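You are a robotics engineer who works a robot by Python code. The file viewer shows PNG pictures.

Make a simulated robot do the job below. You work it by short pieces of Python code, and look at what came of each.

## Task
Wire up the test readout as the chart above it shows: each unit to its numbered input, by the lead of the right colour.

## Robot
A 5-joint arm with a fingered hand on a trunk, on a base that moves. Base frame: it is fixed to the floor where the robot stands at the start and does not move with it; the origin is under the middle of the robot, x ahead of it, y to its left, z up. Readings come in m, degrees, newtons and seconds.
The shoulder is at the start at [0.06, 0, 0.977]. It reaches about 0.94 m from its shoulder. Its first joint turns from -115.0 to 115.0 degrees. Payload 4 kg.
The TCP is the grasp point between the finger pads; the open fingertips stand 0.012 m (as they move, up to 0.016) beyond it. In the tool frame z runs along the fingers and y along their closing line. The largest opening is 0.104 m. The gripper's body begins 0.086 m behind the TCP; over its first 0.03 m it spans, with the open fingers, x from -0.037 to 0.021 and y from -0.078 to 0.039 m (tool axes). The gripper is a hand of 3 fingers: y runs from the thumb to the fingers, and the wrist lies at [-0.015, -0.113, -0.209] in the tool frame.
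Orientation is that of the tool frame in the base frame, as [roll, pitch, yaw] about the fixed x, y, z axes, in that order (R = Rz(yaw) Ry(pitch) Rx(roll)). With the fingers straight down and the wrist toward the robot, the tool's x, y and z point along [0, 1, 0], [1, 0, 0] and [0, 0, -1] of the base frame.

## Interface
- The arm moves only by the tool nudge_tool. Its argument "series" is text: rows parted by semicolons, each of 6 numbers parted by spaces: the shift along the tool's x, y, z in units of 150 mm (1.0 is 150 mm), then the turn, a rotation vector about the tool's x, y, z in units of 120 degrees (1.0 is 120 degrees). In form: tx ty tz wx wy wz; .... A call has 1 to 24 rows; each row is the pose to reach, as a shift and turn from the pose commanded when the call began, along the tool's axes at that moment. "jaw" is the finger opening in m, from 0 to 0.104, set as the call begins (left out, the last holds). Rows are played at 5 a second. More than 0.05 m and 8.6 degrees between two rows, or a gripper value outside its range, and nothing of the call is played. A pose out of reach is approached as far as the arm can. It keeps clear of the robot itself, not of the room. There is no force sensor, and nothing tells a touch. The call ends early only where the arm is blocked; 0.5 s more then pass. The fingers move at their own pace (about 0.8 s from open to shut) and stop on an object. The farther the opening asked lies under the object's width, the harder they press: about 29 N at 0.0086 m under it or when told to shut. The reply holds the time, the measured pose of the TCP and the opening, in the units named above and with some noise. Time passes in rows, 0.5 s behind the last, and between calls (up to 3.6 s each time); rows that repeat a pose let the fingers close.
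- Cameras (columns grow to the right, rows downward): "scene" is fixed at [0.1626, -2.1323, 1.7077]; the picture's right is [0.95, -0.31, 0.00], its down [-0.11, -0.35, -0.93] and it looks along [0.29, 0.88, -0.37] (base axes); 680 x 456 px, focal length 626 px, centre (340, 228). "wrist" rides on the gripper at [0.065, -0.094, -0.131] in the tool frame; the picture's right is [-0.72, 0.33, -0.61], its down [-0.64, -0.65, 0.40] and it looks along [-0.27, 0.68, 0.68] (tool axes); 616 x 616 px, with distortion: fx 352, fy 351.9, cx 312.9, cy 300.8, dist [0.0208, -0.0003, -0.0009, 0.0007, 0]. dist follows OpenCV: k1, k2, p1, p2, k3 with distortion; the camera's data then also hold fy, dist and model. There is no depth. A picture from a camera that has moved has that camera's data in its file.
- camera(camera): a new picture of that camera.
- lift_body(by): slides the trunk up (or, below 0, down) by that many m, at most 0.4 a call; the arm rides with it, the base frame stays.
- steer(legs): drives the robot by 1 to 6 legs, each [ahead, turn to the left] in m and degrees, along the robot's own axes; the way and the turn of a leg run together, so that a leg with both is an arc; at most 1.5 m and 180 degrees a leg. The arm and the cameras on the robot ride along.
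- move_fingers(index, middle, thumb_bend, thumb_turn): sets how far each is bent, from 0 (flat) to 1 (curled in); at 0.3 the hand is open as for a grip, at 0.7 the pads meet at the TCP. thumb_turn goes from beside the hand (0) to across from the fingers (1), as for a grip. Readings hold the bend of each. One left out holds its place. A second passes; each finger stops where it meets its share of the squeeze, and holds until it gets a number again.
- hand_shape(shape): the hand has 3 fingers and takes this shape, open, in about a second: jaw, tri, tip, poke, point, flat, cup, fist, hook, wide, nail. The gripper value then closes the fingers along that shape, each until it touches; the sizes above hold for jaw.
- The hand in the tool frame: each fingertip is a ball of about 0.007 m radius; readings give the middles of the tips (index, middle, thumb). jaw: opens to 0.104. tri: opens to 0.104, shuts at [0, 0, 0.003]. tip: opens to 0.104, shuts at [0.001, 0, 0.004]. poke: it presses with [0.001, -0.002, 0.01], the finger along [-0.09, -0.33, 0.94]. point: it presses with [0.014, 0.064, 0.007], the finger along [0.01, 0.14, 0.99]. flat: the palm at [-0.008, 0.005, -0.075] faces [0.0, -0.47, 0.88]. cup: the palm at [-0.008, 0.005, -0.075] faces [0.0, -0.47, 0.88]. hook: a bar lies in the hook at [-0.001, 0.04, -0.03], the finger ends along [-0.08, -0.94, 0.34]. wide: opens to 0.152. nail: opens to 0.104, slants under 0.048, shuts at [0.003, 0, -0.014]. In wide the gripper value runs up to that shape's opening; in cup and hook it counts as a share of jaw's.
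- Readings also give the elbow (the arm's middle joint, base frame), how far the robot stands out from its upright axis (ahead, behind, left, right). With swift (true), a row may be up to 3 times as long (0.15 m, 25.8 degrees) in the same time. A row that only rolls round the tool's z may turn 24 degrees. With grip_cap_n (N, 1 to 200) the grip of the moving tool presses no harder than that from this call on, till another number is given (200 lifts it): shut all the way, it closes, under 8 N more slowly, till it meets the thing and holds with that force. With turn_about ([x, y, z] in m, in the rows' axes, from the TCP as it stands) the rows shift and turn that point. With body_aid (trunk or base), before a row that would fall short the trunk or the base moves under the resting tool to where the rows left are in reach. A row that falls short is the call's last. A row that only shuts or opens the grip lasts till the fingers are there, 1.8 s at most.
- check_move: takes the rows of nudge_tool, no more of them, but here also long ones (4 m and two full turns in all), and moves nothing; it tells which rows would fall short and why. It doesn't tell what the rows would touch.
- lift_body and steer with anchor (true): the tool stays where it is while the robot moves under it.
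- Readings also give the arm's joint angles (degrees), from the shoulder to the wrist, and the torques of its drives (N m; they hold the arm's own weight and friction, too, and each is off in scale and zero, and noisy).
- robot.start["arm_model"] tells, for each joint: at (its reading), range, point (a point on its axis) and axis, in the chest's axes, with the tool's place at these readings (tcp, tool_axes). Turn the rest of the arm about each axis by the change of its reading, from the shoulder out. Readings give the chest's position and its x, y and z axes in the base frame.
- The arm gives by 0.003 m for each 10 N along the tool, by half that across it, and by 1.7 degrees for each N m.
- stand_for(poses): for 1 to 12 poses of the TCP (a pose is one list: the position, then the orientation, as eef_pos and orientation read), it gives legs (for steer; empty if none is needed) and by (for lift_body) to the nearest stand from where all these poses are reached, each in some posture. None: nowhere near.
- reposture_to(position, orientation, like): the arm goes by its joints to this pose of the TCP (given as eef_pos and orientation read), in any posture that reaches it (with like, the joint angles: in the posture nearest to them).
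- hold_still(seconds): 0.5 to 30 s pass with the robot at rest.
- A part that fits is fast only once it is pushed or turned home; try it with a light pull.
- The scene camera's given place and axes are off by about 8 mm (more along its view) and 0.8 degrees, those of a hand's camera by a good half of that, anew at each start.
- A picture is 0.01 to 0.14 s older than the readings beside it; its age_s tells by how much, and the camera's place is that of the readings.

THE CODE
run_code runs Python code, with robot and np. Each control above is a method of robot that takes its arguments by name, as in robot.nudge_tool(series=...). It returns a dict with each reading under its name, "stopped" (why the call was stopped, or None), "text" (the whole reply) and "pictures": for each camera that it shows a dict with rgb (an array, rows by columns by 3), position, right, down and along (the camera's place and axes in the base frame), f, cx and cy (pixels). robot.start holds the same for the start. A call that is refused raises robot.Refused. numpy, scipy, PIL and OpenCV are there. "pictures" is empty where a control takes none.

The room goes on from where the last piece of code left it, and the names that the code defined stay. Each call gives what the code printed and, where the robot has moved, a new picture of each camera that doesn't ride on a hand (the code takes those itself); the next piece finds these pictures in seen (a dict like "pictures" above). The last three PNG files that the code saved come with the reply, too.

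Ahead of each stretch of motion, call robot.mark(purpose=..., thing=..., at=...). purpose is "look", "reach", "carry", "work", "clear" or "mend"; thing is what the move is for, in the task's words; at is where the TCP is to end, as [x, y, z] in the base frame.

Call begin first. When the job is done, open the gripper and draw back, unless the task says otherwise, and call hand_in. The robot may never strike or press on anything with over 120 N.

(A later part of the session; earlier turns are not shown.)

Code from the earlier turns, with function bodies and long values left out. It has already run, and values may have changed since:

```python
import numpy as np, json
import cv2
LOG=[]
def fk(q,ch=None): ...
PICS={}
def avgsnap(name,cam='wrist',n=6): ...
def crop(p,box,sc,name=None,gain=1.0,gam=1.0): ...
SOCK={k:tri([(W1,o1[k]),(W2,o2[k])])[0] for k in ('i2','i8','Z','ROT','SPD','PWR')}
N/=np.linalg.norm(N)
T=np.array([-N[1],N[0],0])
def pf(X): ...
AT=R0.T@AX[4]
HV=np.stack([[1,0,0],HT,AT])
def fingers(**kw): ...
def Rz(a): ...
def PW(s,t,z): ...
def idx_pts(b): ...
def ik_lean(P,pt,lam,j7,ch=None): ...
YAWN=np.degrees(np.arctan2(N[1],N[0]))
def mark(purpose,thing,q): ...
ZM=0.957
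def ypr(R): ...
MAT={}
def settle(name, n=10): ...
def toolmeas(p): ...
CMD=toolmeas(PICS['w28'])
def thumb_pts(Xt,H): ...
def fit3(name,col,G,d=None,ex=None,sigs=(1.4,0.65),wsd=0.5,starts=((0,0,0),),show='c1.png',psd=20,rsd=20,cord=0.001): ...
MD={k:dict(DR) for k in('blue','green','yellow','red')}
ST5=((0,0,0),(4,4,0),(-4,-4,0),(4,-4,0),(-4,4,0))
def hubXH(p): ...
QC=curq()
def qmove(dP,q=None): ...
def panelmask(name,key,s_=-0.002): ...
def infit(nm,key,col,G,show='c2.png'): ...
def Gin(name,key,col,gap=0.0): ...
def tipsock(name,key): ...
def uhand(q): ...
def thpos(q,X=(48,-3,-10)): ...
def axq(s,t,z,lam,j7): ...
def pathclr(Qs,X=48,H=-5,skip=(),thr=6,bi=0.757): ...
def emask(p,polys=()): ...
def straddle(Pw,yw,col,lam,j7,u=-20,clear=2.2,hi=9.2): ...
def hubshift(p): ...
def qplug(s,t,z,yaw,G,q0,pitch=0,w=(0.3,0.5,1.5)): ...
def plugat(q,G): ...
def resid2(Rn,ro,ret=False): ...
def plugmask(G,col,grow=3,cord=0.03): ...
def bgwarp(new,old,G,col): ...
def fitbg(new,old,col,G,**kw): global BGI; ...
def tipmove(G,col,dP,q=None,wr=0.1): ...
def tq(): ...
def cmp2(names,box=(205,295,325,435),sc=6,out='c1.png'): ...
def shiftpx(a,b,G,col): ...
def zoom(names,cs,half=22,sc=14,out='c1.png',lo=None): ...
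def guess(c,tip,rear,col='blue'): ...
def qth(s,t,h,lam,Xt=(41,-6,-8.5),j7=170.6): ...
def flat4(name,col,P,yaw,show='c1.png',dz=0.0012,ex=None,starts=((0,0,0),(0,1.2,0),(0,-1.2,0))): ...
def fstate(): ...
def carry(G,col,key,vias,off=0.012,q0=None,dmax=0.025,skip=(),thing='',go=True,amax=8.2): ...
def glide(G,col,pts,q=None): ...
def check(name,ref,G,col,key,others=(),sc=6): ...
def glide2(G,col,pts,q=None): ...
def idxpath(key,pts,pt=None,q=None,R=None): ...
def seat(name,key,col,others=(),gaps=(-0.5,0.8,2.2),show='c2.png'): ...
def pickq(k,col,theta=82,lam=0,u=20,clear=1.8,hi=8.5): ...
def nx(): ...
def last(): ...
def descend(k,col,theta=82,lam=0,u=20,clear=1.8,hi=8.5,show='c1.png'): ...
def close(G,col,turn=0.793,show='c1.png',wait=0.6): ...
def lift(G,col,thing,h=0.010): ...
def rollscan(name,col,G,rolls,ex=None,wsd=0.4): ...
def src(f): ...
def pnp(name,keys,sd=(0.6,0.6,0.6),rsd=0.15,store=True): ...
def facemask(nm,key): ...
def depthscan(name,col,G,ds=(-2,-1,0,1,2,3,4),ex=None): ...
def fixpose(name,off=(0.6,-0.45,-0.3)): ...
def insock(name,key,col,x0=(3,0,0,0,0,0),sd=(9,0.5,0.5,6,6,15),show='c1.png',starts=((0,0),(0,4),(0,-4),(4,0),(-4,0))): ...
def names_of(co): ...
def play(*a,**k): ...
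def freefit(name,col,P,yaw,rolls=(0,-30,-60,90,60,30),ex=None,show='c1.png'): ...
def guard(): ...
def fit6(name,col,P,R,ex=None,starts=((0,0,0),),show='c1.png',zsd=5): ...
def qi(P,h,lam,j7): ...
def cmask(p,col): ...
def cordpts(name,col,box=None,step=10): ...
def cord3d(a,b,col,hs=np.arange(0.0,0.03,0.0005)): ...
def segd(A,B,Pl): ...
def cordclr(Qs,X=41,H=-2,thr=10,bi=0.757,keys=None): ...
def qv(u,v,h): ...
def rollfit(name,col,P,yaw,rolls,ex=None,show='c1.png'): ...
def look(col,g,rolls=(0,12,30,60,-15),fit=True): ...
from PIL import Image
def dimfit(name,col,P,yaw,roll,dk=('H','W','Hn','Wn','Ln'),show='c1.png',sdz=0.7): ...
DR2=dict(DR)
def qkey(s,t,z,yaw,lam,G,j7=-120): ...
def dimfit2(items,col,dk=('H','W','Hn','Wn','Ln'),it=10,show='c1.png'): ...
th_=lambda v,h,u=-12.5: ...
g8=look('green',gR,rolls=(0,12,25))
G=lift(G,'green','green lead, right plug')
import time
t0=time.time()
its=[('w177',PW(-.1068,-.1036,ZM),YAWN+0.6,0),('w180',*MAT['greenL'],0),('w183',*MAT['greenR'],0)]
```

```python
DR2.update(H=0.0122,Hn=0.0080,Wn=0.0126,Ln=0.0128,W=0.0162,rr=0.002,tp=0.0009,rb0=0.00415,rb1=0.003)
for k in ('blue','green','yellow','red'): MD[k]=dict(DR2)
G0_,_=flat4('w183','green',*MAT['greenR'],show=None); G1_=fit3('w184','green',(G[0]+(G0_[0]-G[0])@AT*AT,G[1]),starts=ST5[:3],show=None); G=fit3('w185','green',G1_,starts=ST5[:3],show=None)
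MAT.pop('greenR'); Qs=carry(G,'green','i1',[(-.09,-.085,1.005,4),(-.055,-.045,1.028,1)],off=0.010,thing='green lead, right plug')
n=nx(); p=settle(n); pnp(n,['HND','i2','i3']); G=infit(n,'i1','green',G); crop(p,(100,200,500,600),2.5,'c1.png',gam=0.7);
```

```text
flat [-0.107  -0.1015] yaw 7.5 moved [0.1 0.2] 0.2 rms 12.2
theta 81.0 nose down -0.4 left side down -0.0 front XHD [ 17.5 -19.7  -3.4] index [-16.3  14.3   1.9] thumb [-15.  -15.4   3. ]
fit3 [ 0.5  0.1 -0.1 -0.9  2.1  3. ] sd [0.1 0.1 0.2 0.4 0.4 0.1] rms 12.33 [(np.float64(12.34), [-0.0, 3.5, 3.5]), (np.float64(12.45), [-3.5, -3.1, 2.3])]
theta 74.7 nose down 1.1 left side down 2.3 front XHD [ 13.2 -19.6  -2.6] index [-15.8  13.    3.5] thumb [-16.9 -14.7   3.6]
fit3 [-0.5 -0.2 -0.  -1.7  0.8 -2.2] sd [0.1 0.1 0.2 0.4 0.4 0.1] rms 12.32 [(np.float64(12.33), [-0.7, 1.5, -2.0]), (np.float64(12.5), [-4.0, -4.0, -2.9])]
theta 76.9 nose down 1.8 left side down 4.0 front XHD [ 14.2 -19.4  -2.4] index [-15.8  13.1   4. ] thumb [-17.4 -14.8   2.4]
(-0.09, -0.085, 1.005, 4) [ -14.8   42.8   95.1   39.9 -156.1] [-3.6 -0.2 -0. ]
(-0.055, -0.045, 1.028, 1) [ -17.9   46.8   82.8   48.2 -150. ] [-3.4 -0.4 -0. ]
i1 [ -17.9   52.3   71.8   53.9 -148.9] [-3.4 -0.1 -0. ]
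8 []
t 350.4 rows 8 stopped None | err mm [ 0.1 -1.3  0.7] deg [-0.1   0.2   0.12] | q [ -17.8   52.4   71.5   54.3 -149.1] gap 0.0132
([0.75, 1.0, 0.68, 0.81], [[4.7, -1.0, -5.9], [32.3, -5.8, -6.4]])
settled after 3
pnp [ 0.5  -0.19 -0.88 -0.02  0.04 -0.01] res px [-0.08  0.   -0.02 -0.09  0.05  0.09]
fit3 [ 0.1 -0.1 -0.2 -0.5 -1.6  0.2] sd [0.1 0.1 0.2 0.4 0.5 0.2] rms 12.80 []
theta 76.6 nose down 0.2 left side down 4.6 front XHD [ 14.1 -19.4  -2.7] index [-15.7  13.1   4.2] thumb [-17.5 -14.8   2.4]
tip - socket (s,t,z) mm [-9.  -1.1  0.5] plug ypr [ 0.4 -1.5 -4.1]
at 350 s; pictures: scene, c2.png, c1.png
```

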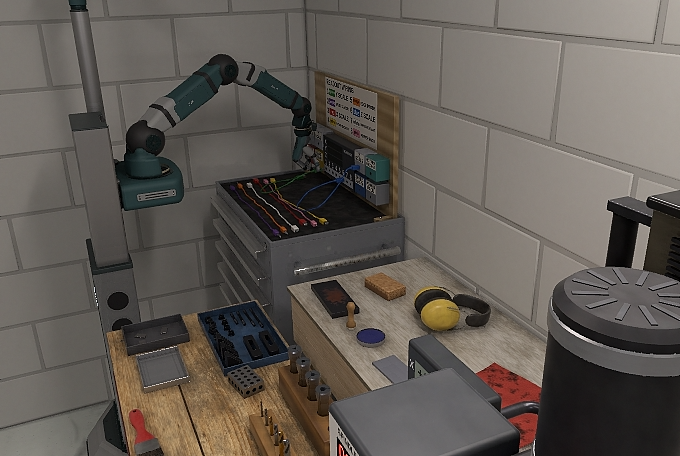

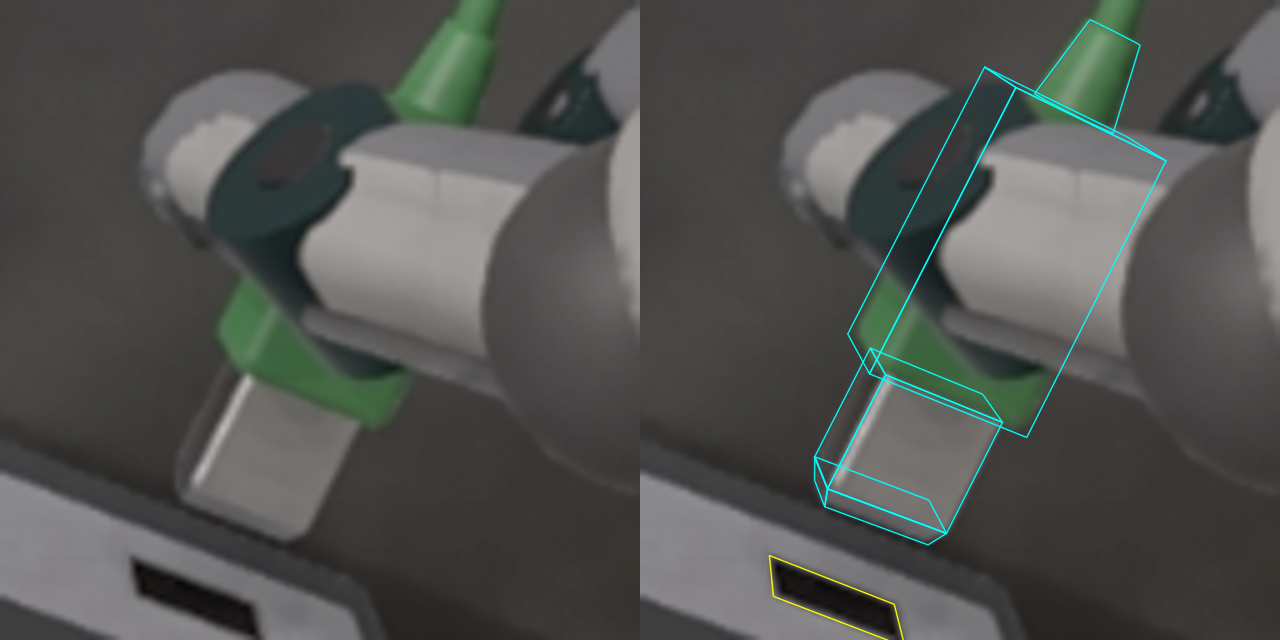

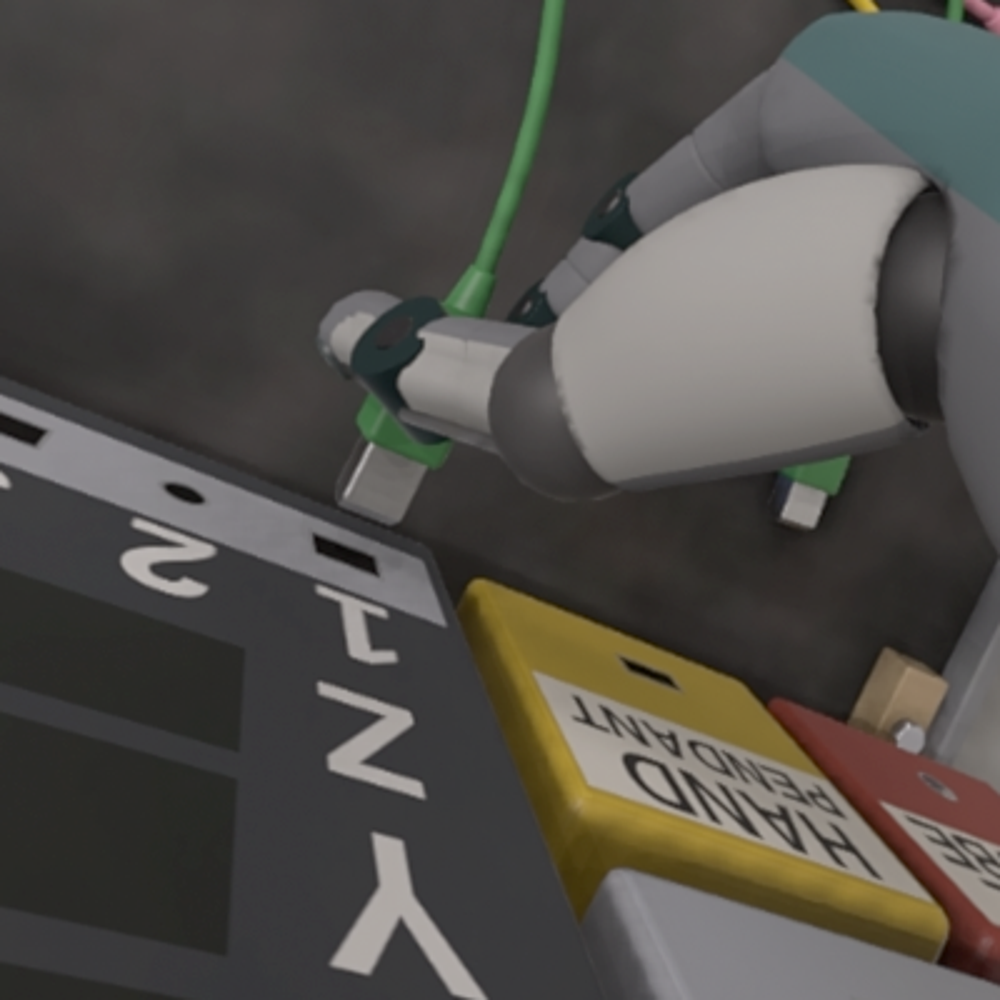

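```python
ref=last(); Qs=glide(G,'green',[(3,0.8,-0.3),(6,1.2,-0.4),(8,1.2,-0.4),(9.3,1.2,-0.4),(10.5,1.2,-0.4)]); mark('work','green plug into input 1',Qs[-1]); play(Qs)
n=nx(); settle(n); pnp(n,['HND','i2','i3']); check(n,ref,G,'green','i1') if False else None
print(tq(),fstate(),hubXH(PICS[n]),'slip',shiftpx(ref,n,G,'green')); G2=infit(n,'i1','green',G); cmp2([ref,n],out='c1.png',box=(195,290,325,435),sc=5)
```

```text
t 351.6 rows 5 stopped None | err mm [-0.3 -0.3 -1.3] deg [-0.09  0.21  0.12] | q [ -17.7   54.2   68.3   55.7 -149.3] gap 0.0132
settled after 7
pnp [ 0.38 -0.78  0.94  0.03 -0.02  0.04] res px [ 0.07  0.04 -0.02 -0.09 -0.05  0.05]
[  0.99 -23.71  -7.54  -0.21  -0.18] ([0.75, 1.0, 0.68, 0.81], [[4.7, -1.0, -5.9], [32.3, -5.8, -6.4]]) [32.6 -8. ] slip [[-0.0, 0.0], [-0.0, -0.1]]
fit3 [ 0.1  0.  -0.2 -0.8 -1.8 -0.7] sd [0.1 0.1 0.3 0.6 0.8 0.3] rms 15.43 []
theta 77.1 nose down -1.6 left side down 5.3 front XHD [ 14.2 -19.5  -3.1] index [-15.8  13.1   4.5] thumb [-17.3 -14.8   2.4]
tip - socket (s,t,z) mm [0.9 0.2 0.5] plug ypr [-0.2 -3.3 -4.7]
at 352 s; pictures: scene, c2.png, c1.png
```

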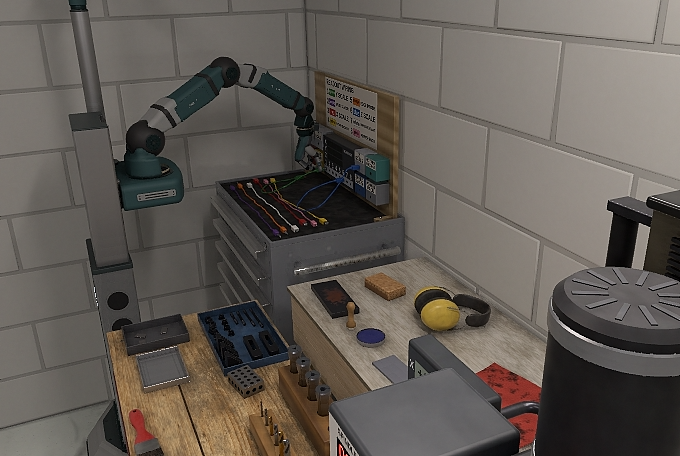

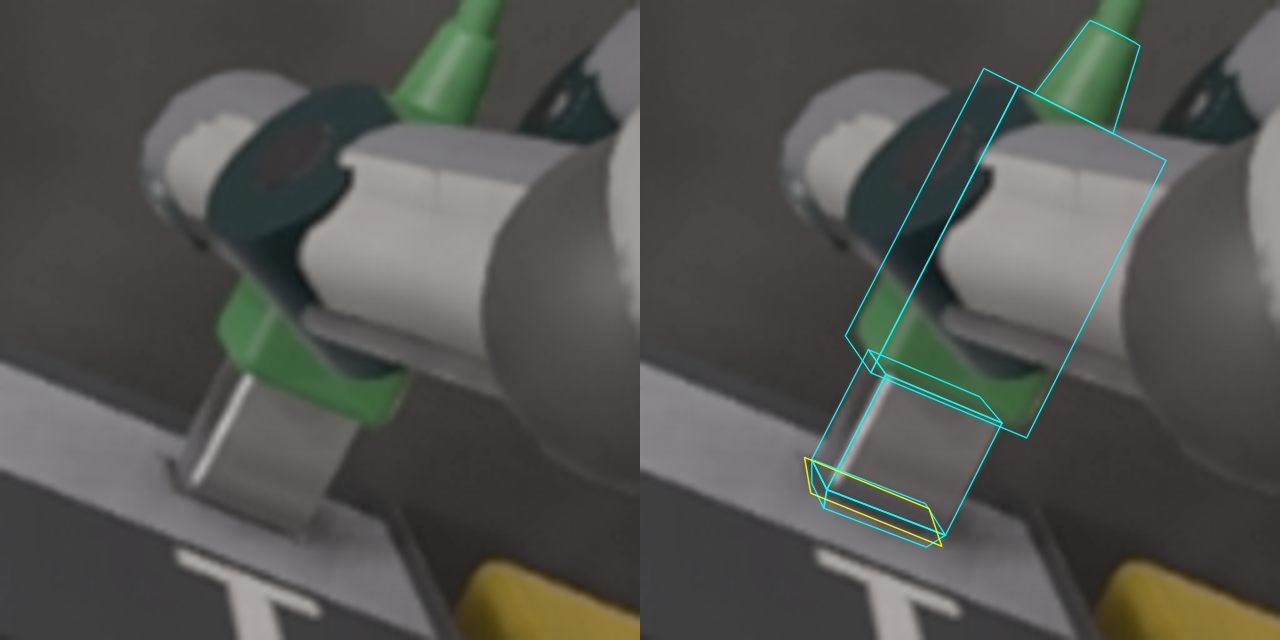

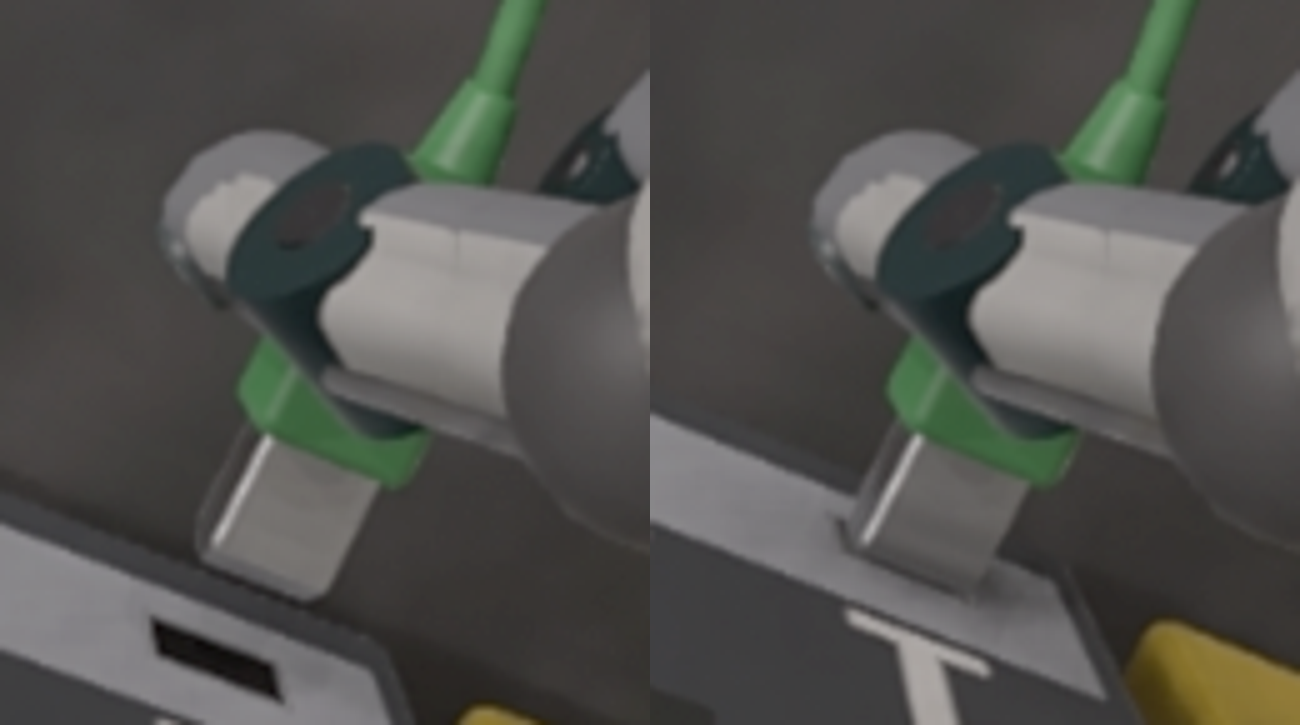

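```python
Qs=glide(G,'green',[(1.0,-0.1,0),(1.9,-0.2,0),(2.7,-0.2,0)]); play(Qs)
n=nx(); settle(n); pnp(n,['HND','i2','i3'])
print(tq(),fstate(),hubXH(PICS[n]),'slip',shiftpx(ref,n,G,'green')); G2=infit(n,'i1','green',G); cmp2([ref,n],out='c1.png',box=(195,290,325,435),sc=5)
```

```text
t 352.3 rows 3 stopped None | err mm [-0.4 -0.8  0.4] deg [-0.09  0.21  0.02] | q [ -17.6   54.6   67.3   56.3 -149.3] gap 0.0132
pnp [ 0.44 -0.7   0.   -0.    0.    0.03] res px [-0.    0.01 -0.03 -0.09 -0.01  0.07]
[  1.31 -24.93  -7.99  -0.84  -0.23] ([0.75, 1.0, 0.67, 0.81], [[5.7, 0.4, -3.8], [32.5, -5.3, -6.4]]) [32.5 -7.6] slip [[-1.0, 0.2], [-1.2, -0.2]]
fit3 [-0.9  0.1 -0.2 -0.4 -1.4 -1. ] sd [0.1 0.1 0.3 0.6 0.9 0.3] rms 16.29 []
theta 77.4 nose down -1.3 left side down 5.0 front XHD [ 14.5 -18.6  -3. ] index [-16.6  12.6   2.4] thumb [-16.8 -15.    2.5]
tip - socket (s,t,z) mm [ 2.2 -0.2  1.2] plug ypr [-0.5 -3.  -4.4]
at 352 s; pictures: scene, c2.png, c1.png
```

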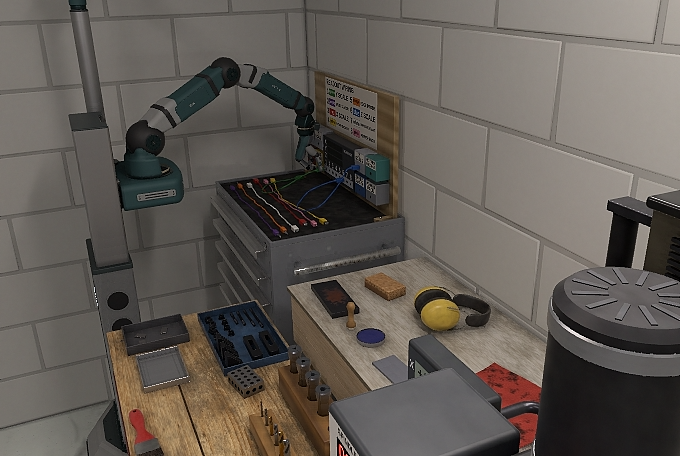

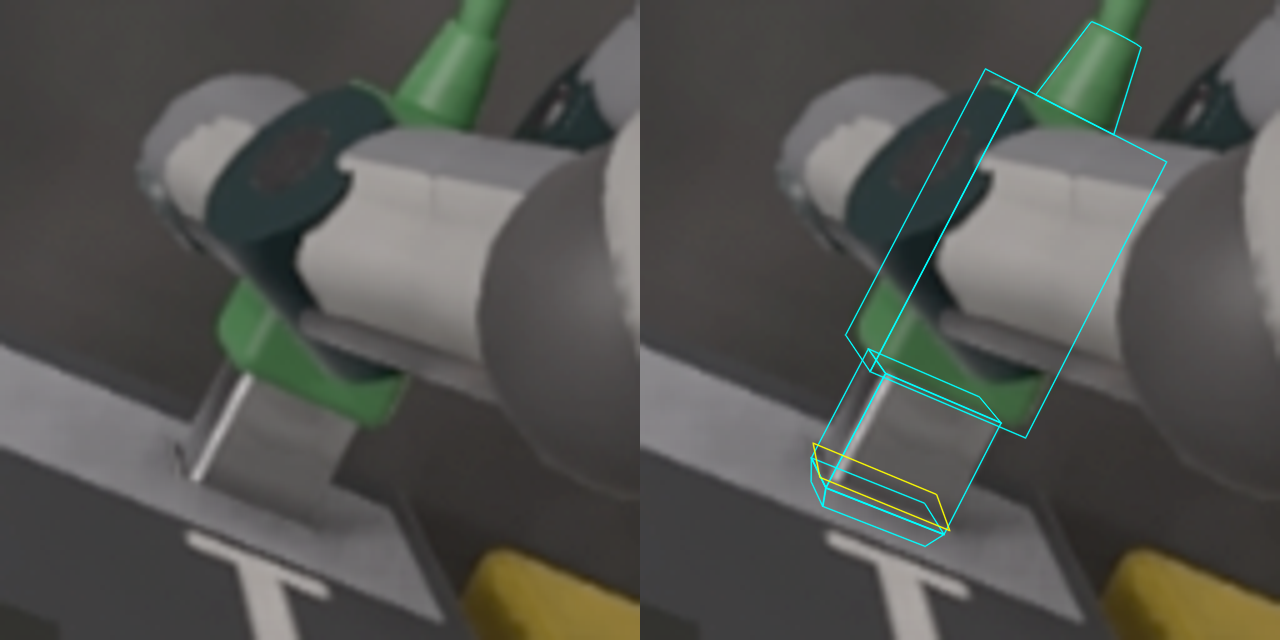

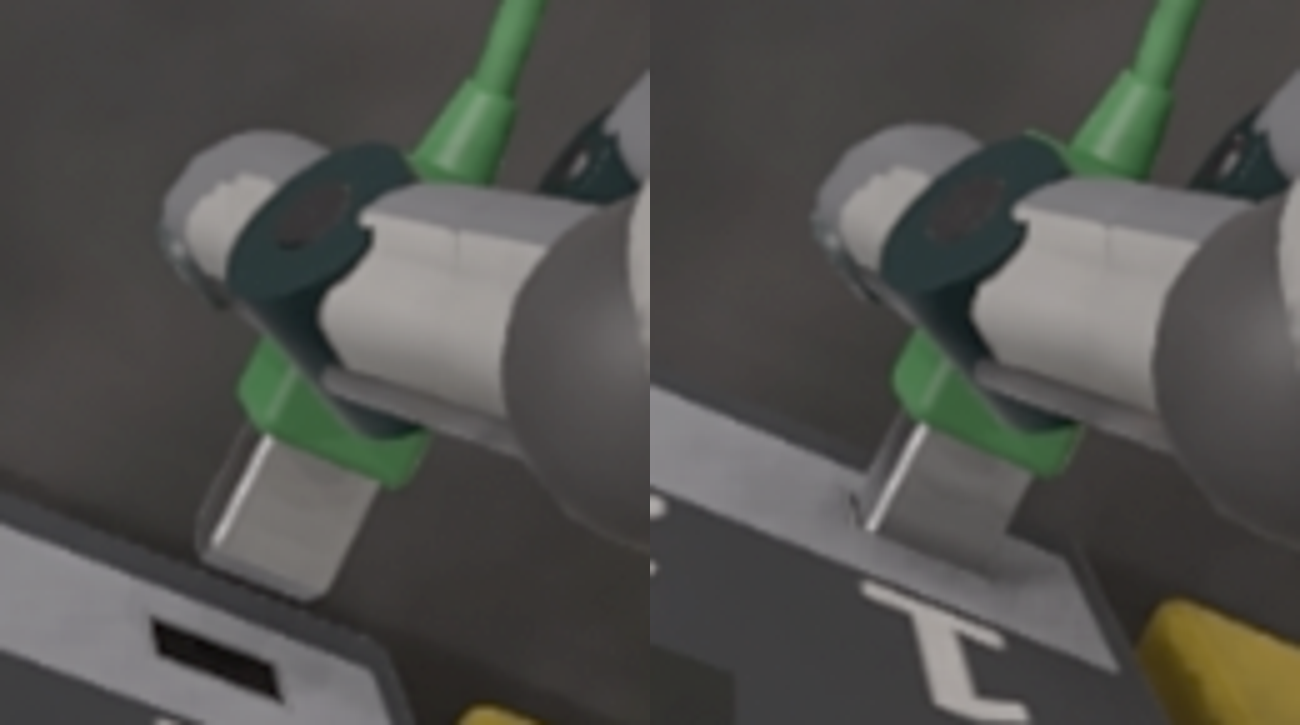

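```python
Qs=glide(G,'green',[(0.6,0,0),(1.2,0,0),(1.8,0,0)]); play(Qs)
n=nx(); settle(n); pnp(n,['HND','i2','i3'])
print(tq(),fstate(),hubXH(PICS[n]),'slip',shiftpx(ref,n,G,'green')); G2,x_=insock(n,'i1','green',x0=(3.3,0,0,-3,0,0),show='c2.png'); cmp2(['w188',n],out='c1.png',box=(195,290,325,435),sc=5)
```

```text
t 353.0 rows 3 stopped None | err mm [-1.6 -0.5  1.5] deg [-0.07  0.16 -0.03] | q [ -17.5   54.7   66.9   56.5 -149.3] gap 0.0132
settled after 3
pnp [ 0.27 -0.79  0.2  -0.01 -0.01  0.05] res px [ 0.01  0.01 -0.01 -0.09 -0.04  0.07]
[  1.42 -24.29  -8.62  -0.96  -0.28] ([0.75, 1.0, 0.68, 0.81], [[5.7, 0.4, -3.8], [32.5, -4.4, -6.7]]) [32.6 -7.1] slip [[-2.0, 0.5], [-2.3, -0.5]]
insock depth,t,z,roll,pitch,yaw [ 2.5  0.1  0.1 -4.1 -2.4 -1.4] rms 16.62 [(139, [2.6, 0.1, 0.0, -3.7, -3.0, -1.4]), (617, [2.5, 0.1, 0.1, -4.1, -1.6, -1.2])]
theta 78.2 nose down -0.7 left side down 4.8 front XHD [ 14.5 -17.7  -1.3] index [-15.9  12.1   3.7] thumb [-16.6 -15.3   4.4]
at 353 s; pictures: scene, c2.png, c1.png
```

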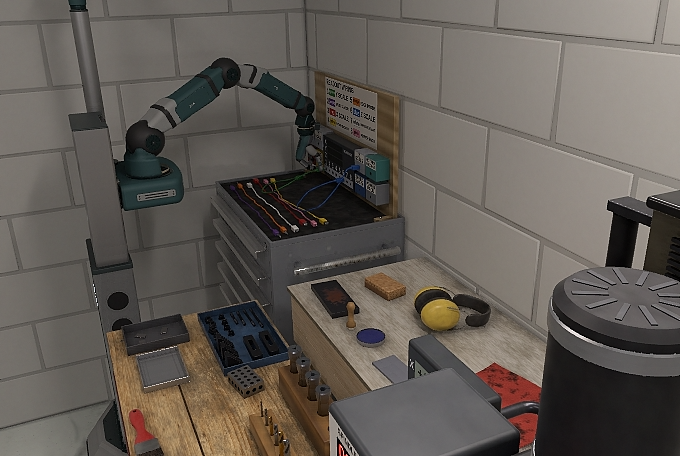

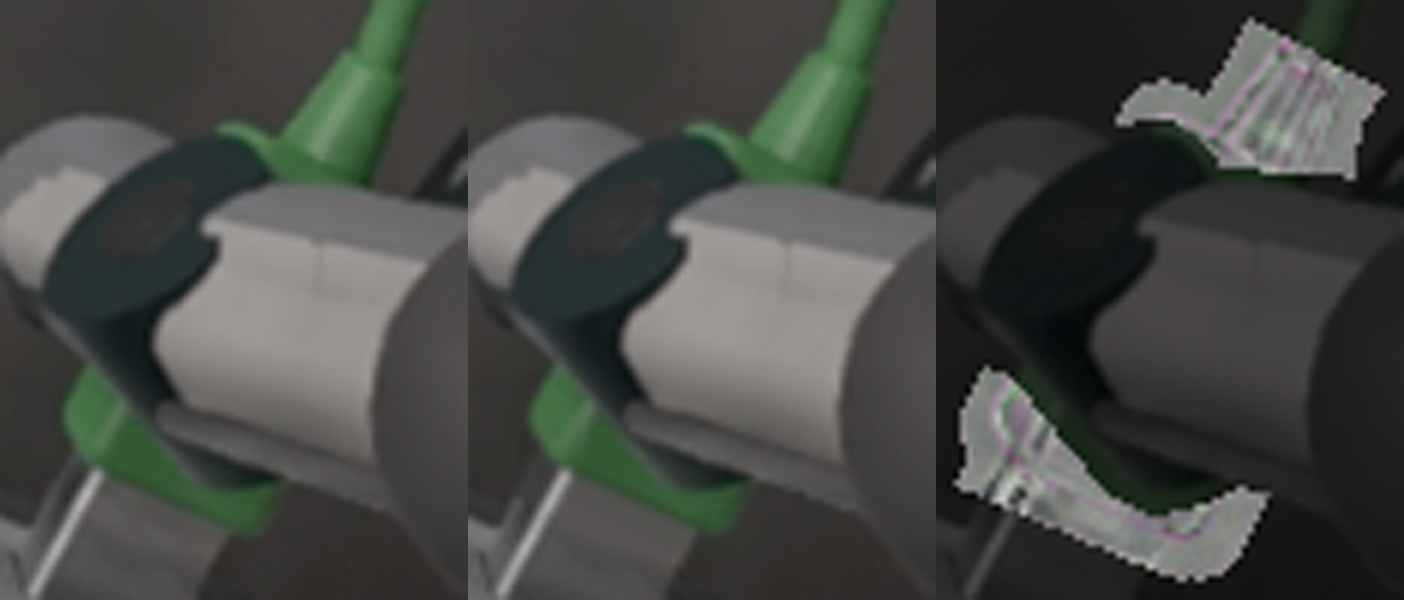

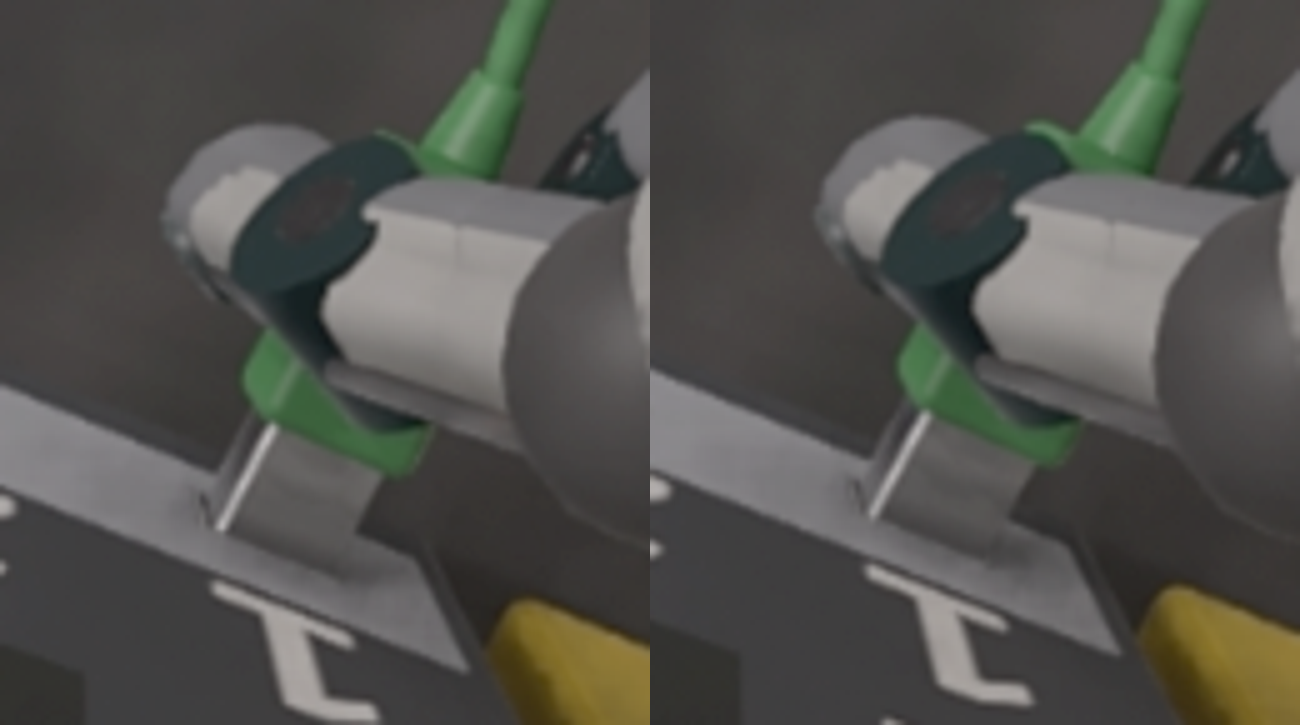

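```python
ref=last(); G=G2; fingers(thumb_turn=0.822)
n=nx(); settle(n); pnp(n,['HND','i2','i3'])
print(tq(),fstate(),hubXH(PICS[n]),'slip',shiftpx(ref,n,G,'green')); G2,x_=insock(n,'i1','green',x0=(2.5,0,0,-3,0,-3),show='c2.png'); cmp2([ref,n],out='c1.png',box=(195,290,325,435),sc=5)
```

```text
bend [0.75, 1.0, 0.68, 0.84] stopped None gap 0.0118 
 tips tool [[6.6, -5.0, -2.0], [-10.1, -7.4, -57.3], [32.8, -10.9, -1.9]] 
 XHD [[6.6, -2.8, -4.6], [-10.1, 28.6, -50.2], [32.8, -7.6, -8.1]]
settled after 2
pnp [ 0.15 -0.91 -0.98 -0.01  0.03  0.01] res px [-0.06 -0.02 -0.06 -0.1   0.05  0.1 ]
[  3.91 -25.58  -9.58  -1.7   -0.38] ([0.75, 1.0, 0.68, 0.84], [[6.6, -2.8, -4.6], [32.8, -7.6, -8.1]]) [31.3 -8.8] slip [[1.8, -2.4], [2.4, -1.6]]
insock depth,t,z,roll,pitch,yaw [ 2.6 -0.   0.  -6.  -0.2  0.2] rms 16.25 [(520, [2.6, -0.0, -0.0, -5.9, 0.1, 0.3]), (1257, [2.6, -0.1, 0.0, -6.7, -0.3, 0.1])]
theta 76.7 nose down 1.6 left side down 6.5 front XHD [ 15.9 -20.   -1.6] index [-14.7  12.6   4. ] thumb [-16.2 -14.2   4.4]
at 354 s; pictures: scene, c2.png, c1.png
```

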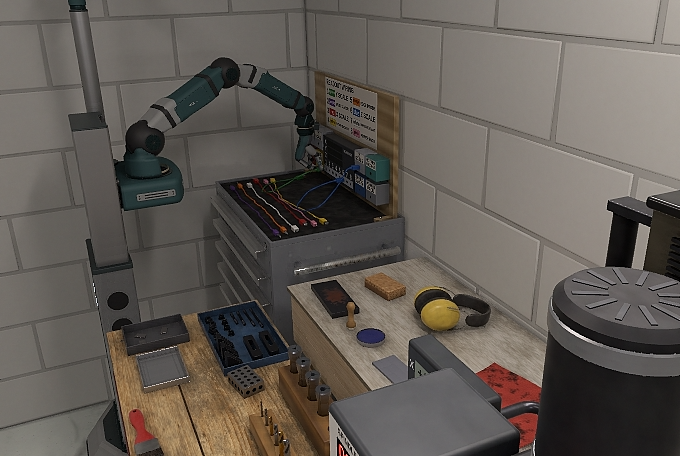

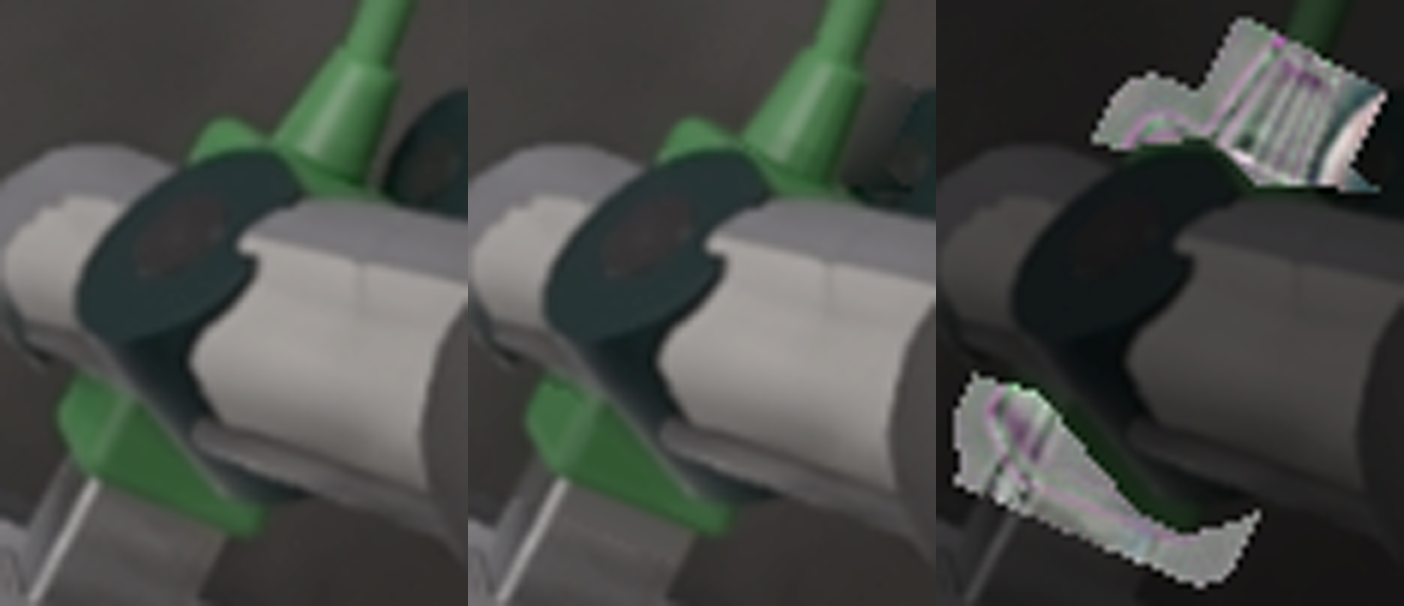

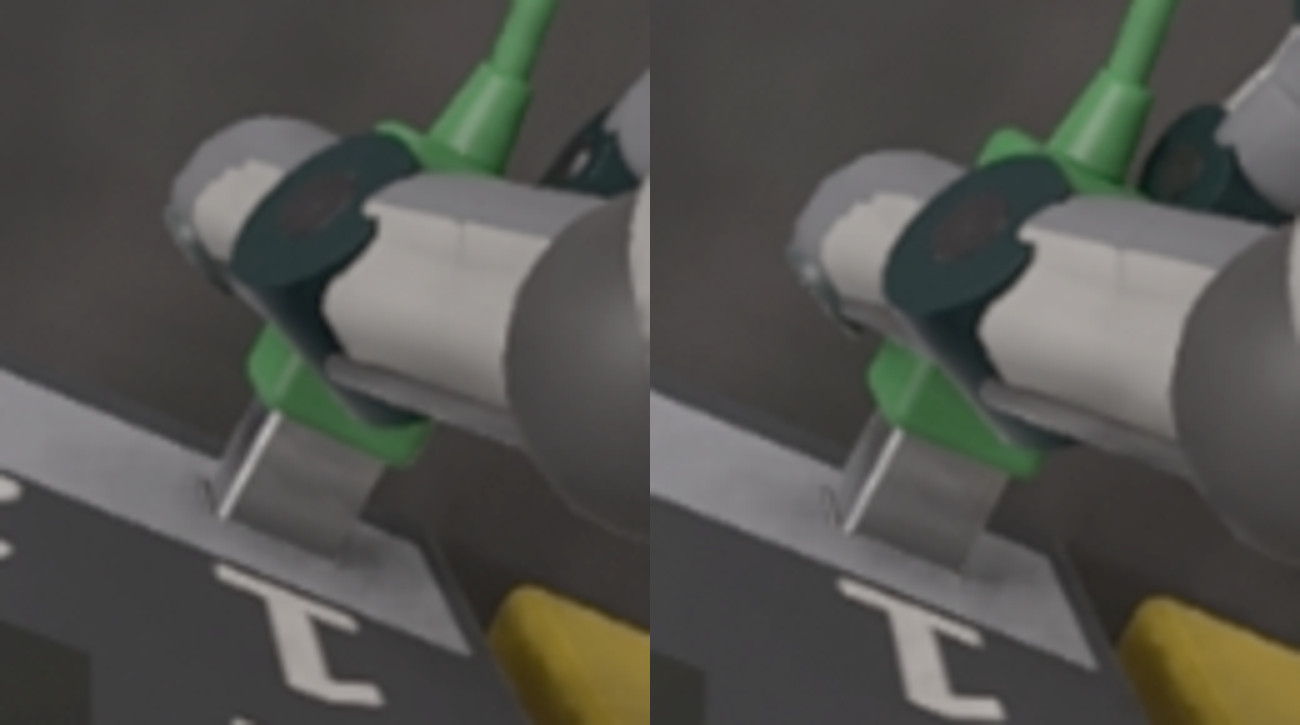

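```python
p=avgsnap('w190b',n=30)
def enh(p,box,sc,lo=30,hi=150):
    a=cv2.resize(p['rgb'][box[1]:box[3],box[0]:box[2]].astype(np.float32),None,fx=sc,fy=sc,interpolation=cv2.INTER_CUBIC); return (np.clip((a-lo)/(hi-lo),0,1)**0.8*255).astype(np.uint8)
Image.fromarray(np.hstack([enh(PICS['w186'],(215,400,275,445),12,15,130),enh(p,(222,372,282,417),12,15,130)])).save('c1.png')
Image.fromarray(np.hstack([enh(PICS['w170'],(125,475,195,545),9,5,110),enh(PICS['w170'],(210,525,280,595),9,5,110)])).save('c2.png')
```

```text
at 354 s; pictures: c1.png, c2.png
```

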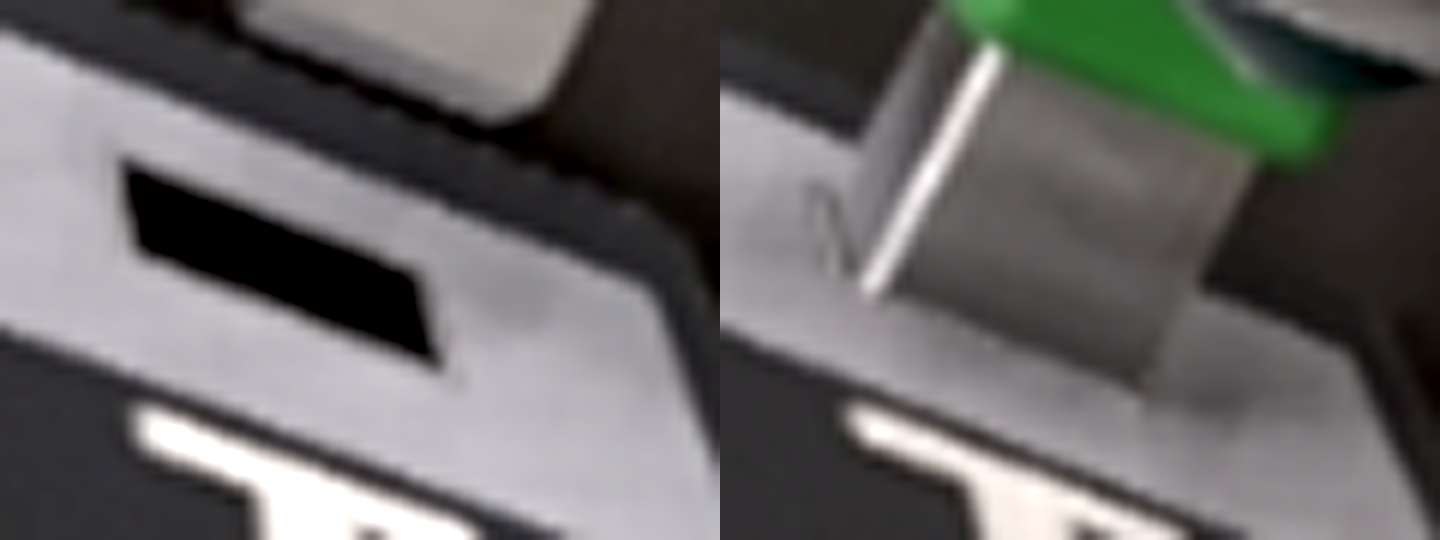

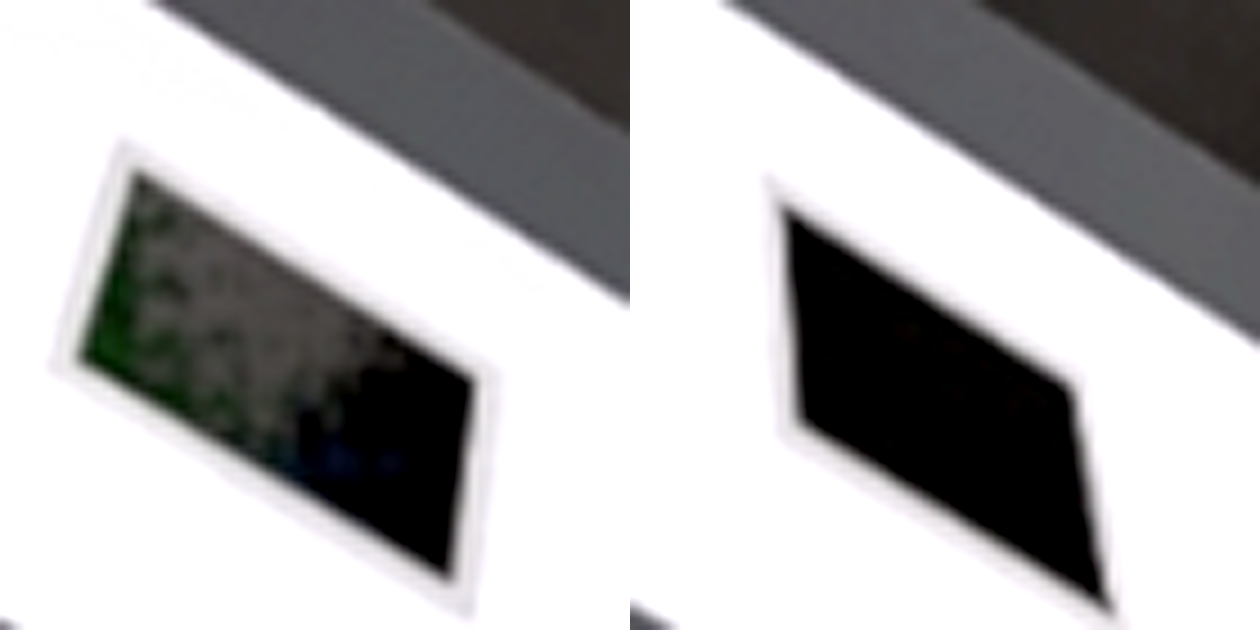

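```python
G=G2; I_=np.array(idx_pts(0.757)); print(I_.round(1)); print('plug frame',((I_@HV/1000-G[0])@G[1]*1000).round(1))
T_=np.array(thumb_pts(32.5,-7)); print(T_.round(1)); print(((T_@HV/1000-G[0])@G[1]*1000).round(1))
for nm in ('w186','w187','w188','w189','w190'): 
    Pt,Rt=toolmeas(PICS[nm]); print(nm,((pf(Pt)-pf(SOCK['i1']))*1000).round(1),ypr(Rz(YAWN).T@Rt),PICS[nm]['st']['joint angles'],PICS[nm]['st']['joint torques'])
print(((pf(CMD[0])-pf(SOCK['i1']))*1000).round(1))
Image.fromarray(np.hstack([enh(PICS['w189'],(250,230,400,380),5,5,130),enh(p,(250,230,400,380),5,5,130)])).save('c1.png')
```

```text
[[  5.2  -1.3  -5.8]
 [  6.8  15.   -8.2]
 [  9.8  38.4 -16.4]
 [ 12.   70.  -49. ]]
plug frame [[-15.8  14.2   5.4]
 [-32.1  16.1   7.6]
 [-55.9  17.8  15.3]
 [-88.   19.2  47.5]]
[[  32.5   -7.    -5.7]
 [  27.4   -1.7  -25.4]
 [  14.6    1.6  -69. ]
 [   4.    25.  -100. ]]
[[-16.6 -13.5   2.1]
 [-21.1  -9.6  22.3]
 [-22.6  -1.4  67.1]
 [-43.8  10.8  99.1]]
Traceback (most recent call last):
  File "code307", line 5, in <module>
    Pt,Rt=toolmeas(PICS[nm]); print(nm,((pf(Pt)-pf(SOCK['i1']))*1000).round(1),ypr(Rz(YAWN).T@Rt),PICS[nm]['st']['joint angles'],PICS[nm]['st']['joint torques'])
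                                                                                                                                 ~~~~~~~~~~~~~~^^^^^^^^^^^^^^^^^
KeyError: 'joint torques'
at 354 s; pictures: none, as the robot has not moved
```

```python
for nm in ('w186','w187','w188','w189','w190'): 
    Pt,Rt=toolmeas(PICS[nm]); print(nm,((pf(Pt)-pf(SOCK['i1']))*1000).round(1),ypr(Rz(YAWN).T@Rt),PICS[nm]['st']['joint angles'])
print(((pf(CMD[0])-pf(SOCK['i1']))*1000).round(1),QC.round(1))
Image.fromarray(np.hstack([enh(PICS['w189'],(250,230,400,380),5,5,130),enh(p,(250,230,400,380),5,5,130)])).save('c1.png')
for r in LOG[-4:]: print(r['time_s'],r['joint torques'],r['bend'],r['fingertips'])
```

```text
w186 [-37.5  17.   -2.9] [-103.     0.9 -141.5] [-17.8, 52.4, 0.0, 71.5, 0.0, 54.3, -149.1]
w187 [-27.6  18.5  -3.6] [-103.     1.  -141.5] [-17.7, 54.2, 0.0, 68.3, 0.0, 55.7, -149.3]
w188 [-25.3  18.3  -2.7] [-103.     0.9 -141.5] [-17.6, 54.6, 0.0, 67.3, 0.0, 56.3, -149.3]
w189 [-24.2  18.5  -1.9] [-103.1    1.  -141.4] [-17.5, 54.7, 0.0, 66.9, 0.0, 56.5, -149.3]
w190 [-26.   19.9  -1.9] [-103.1    0.9 -141.4] [-17.7, 54.6, 0.0, 67.2, 0.0, 56.4, -149.1]
[-23.4  19.2  -3.1] [ -17.6   54.9   66.8   56.3 -149.3]
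351.6 [0.99, -23.71, -1.11, -7.54, -0.06, -0.21, -0.18] [0.75, 1.0, 0.68, 0.81] [[0.0047, -0.0044, -0.0041], [-0.0101, -0.0074, -0.0573], [0.0323, -0.0085, -0.0016]]
352.3 [1.31, -24.93, -1.28, -7.99, -0.11, -0.84, -0.23] [0.75, 1.0, 0.67, 0.81] [[0.0057, -0.002, -0.0033], [-0.0101, -0.0074, -0.0573], [0.0325, -0.0081, -0.0019]]
353.0 [1.42, -24.29, -1.15, -8.62, -0.11, -0.96, -0.28] [0.75, 1.0, 0.68, 0.81] [[0.0057, -0.002, -0.0033], [-0.0101, -0.0074, -0.0573], [0.0325, -0.0076, -0.0027]]
354.0 [3.91, -25.58, -1.22, -9.58, -0.12, -1.7, -0.38] [0.75, 1.0, 0.68, 0.84] [[0.0066, -0.005, -0.002], [-0.0101, -0.0074, -0.0573], [0.0328, -0.0109, -0.0019]]
at 354 s; pictures: c1.png
```

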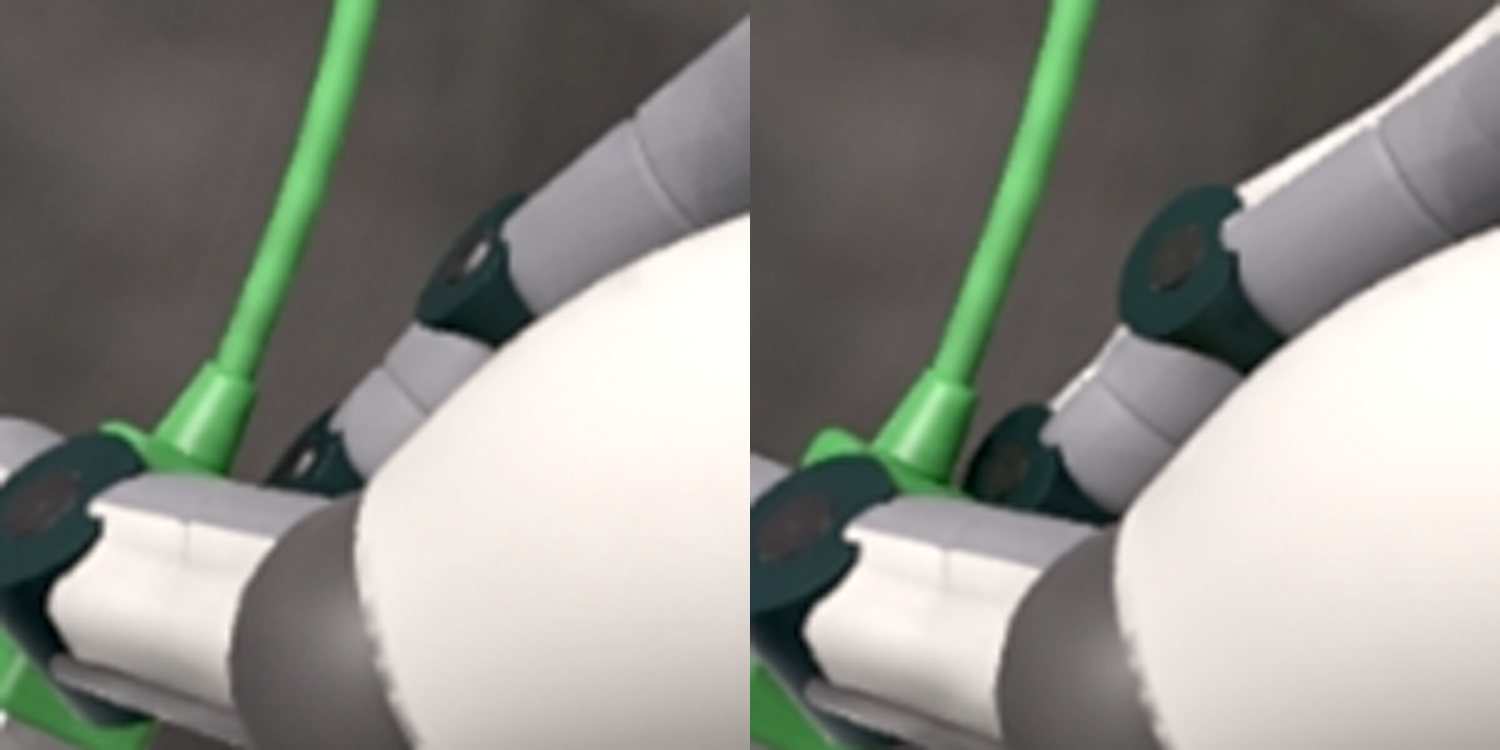

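```python
def leanabout(G,pt_plug,dl,q=None,shift=(0,0,0),dyaw=0):
    "lean the hand by dl about a point of the plug; the finger line keeps its bearing"
    q=QC if q is None else q; P,R=fk(q); pt=G[0]+G[1]@np.array(pt_plug)/1000; X=P+R@pt+(shift[0]*N+shift[1]*T+np.array([0,0,shift[2]]))/1000
    az=lambda R_:np.degrees(np.arctan2(*(R_@G[1][:,1])[[1,0]])); a0=az(R)+dyaw; l=180-q[1]-q[2]-q[3]+dl; j=q[4]
    for _ in range(5): q2=ik_lean(X,pt,l,j)[0]; j+=(az(fk(q2)[1])-a0+180)%360-180
    return q2
ref=last(); Qs=[leanabout(G,(-16,0,3.5),dl,shift=(-0.5,0,-0.4)) for dl in (3,6,9)]; print(plugat(QC,G),plugat(Qs[-1],G),pathclr(Qs,32,-7,thr=10))
mark('work','green plug into input 1',Qs[-1]); play(Qs)
n=nx(); p=settle(n); pnp(n,['HND','i2','i3'])
print(tq(),fstate(),hubXH(PICS[n])); G2,x_=insock(n,'i1','green',x0=(2.8,0,0,-3,0,0),show='c2.png'); cmp2([ref,n],out='c1.png',box=(195,290,325,435),sc=5)
```

```text
(array([-0.0075, -0.0356,  1.0287]), array([ 0.2, -0.3, -5.9])) (array([-0.0077, -0.0353,  1.0307]), array([ 0.7, -9. , -3.3])) []
t 355.1 rows 3 stopped None | err mm [-0.3 -1.   0.8] deg [-0.04  0.13 -0.29] | q [ -17.5   49.3   78.7   41.1 -149.8] gap 0.0125
settled after 6
pnp [ 0.16 -0.49 -0.03 -0.02 -0.    0.07] res px [ 0.01 -0.01 -0.03 -0.08 -0.01  0.07]
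[  1.05 -22.5   -8.02  -0.7   -0.31] ([0.74, 1.0, 0.73, 0.82], [[5.8, 1.6, -2.6], [31.3, -4.2, -5.4]]) [30.8 -6.5]
insock depth,t,z,roll,pitch,yaw [ 2.   0.3  0.  -2.4 -5.5 -3.5] rms 19.28 [(194, [2.1, 0.3, 0.0, -2.1, -6.0, -3.6]), (491, [2.0, 0.2, 0.0, -2.3, -5.4, -3.5])]
theta 80.8 nose down 4.6 left side down 6.3 front XHD [ 14.5 -16.5   0.3] index [-16.6  11.3   2.9] thumb [-15.2 -15.    2.9]
at 355 s; pictures: scene, c2.png, c1.png
```

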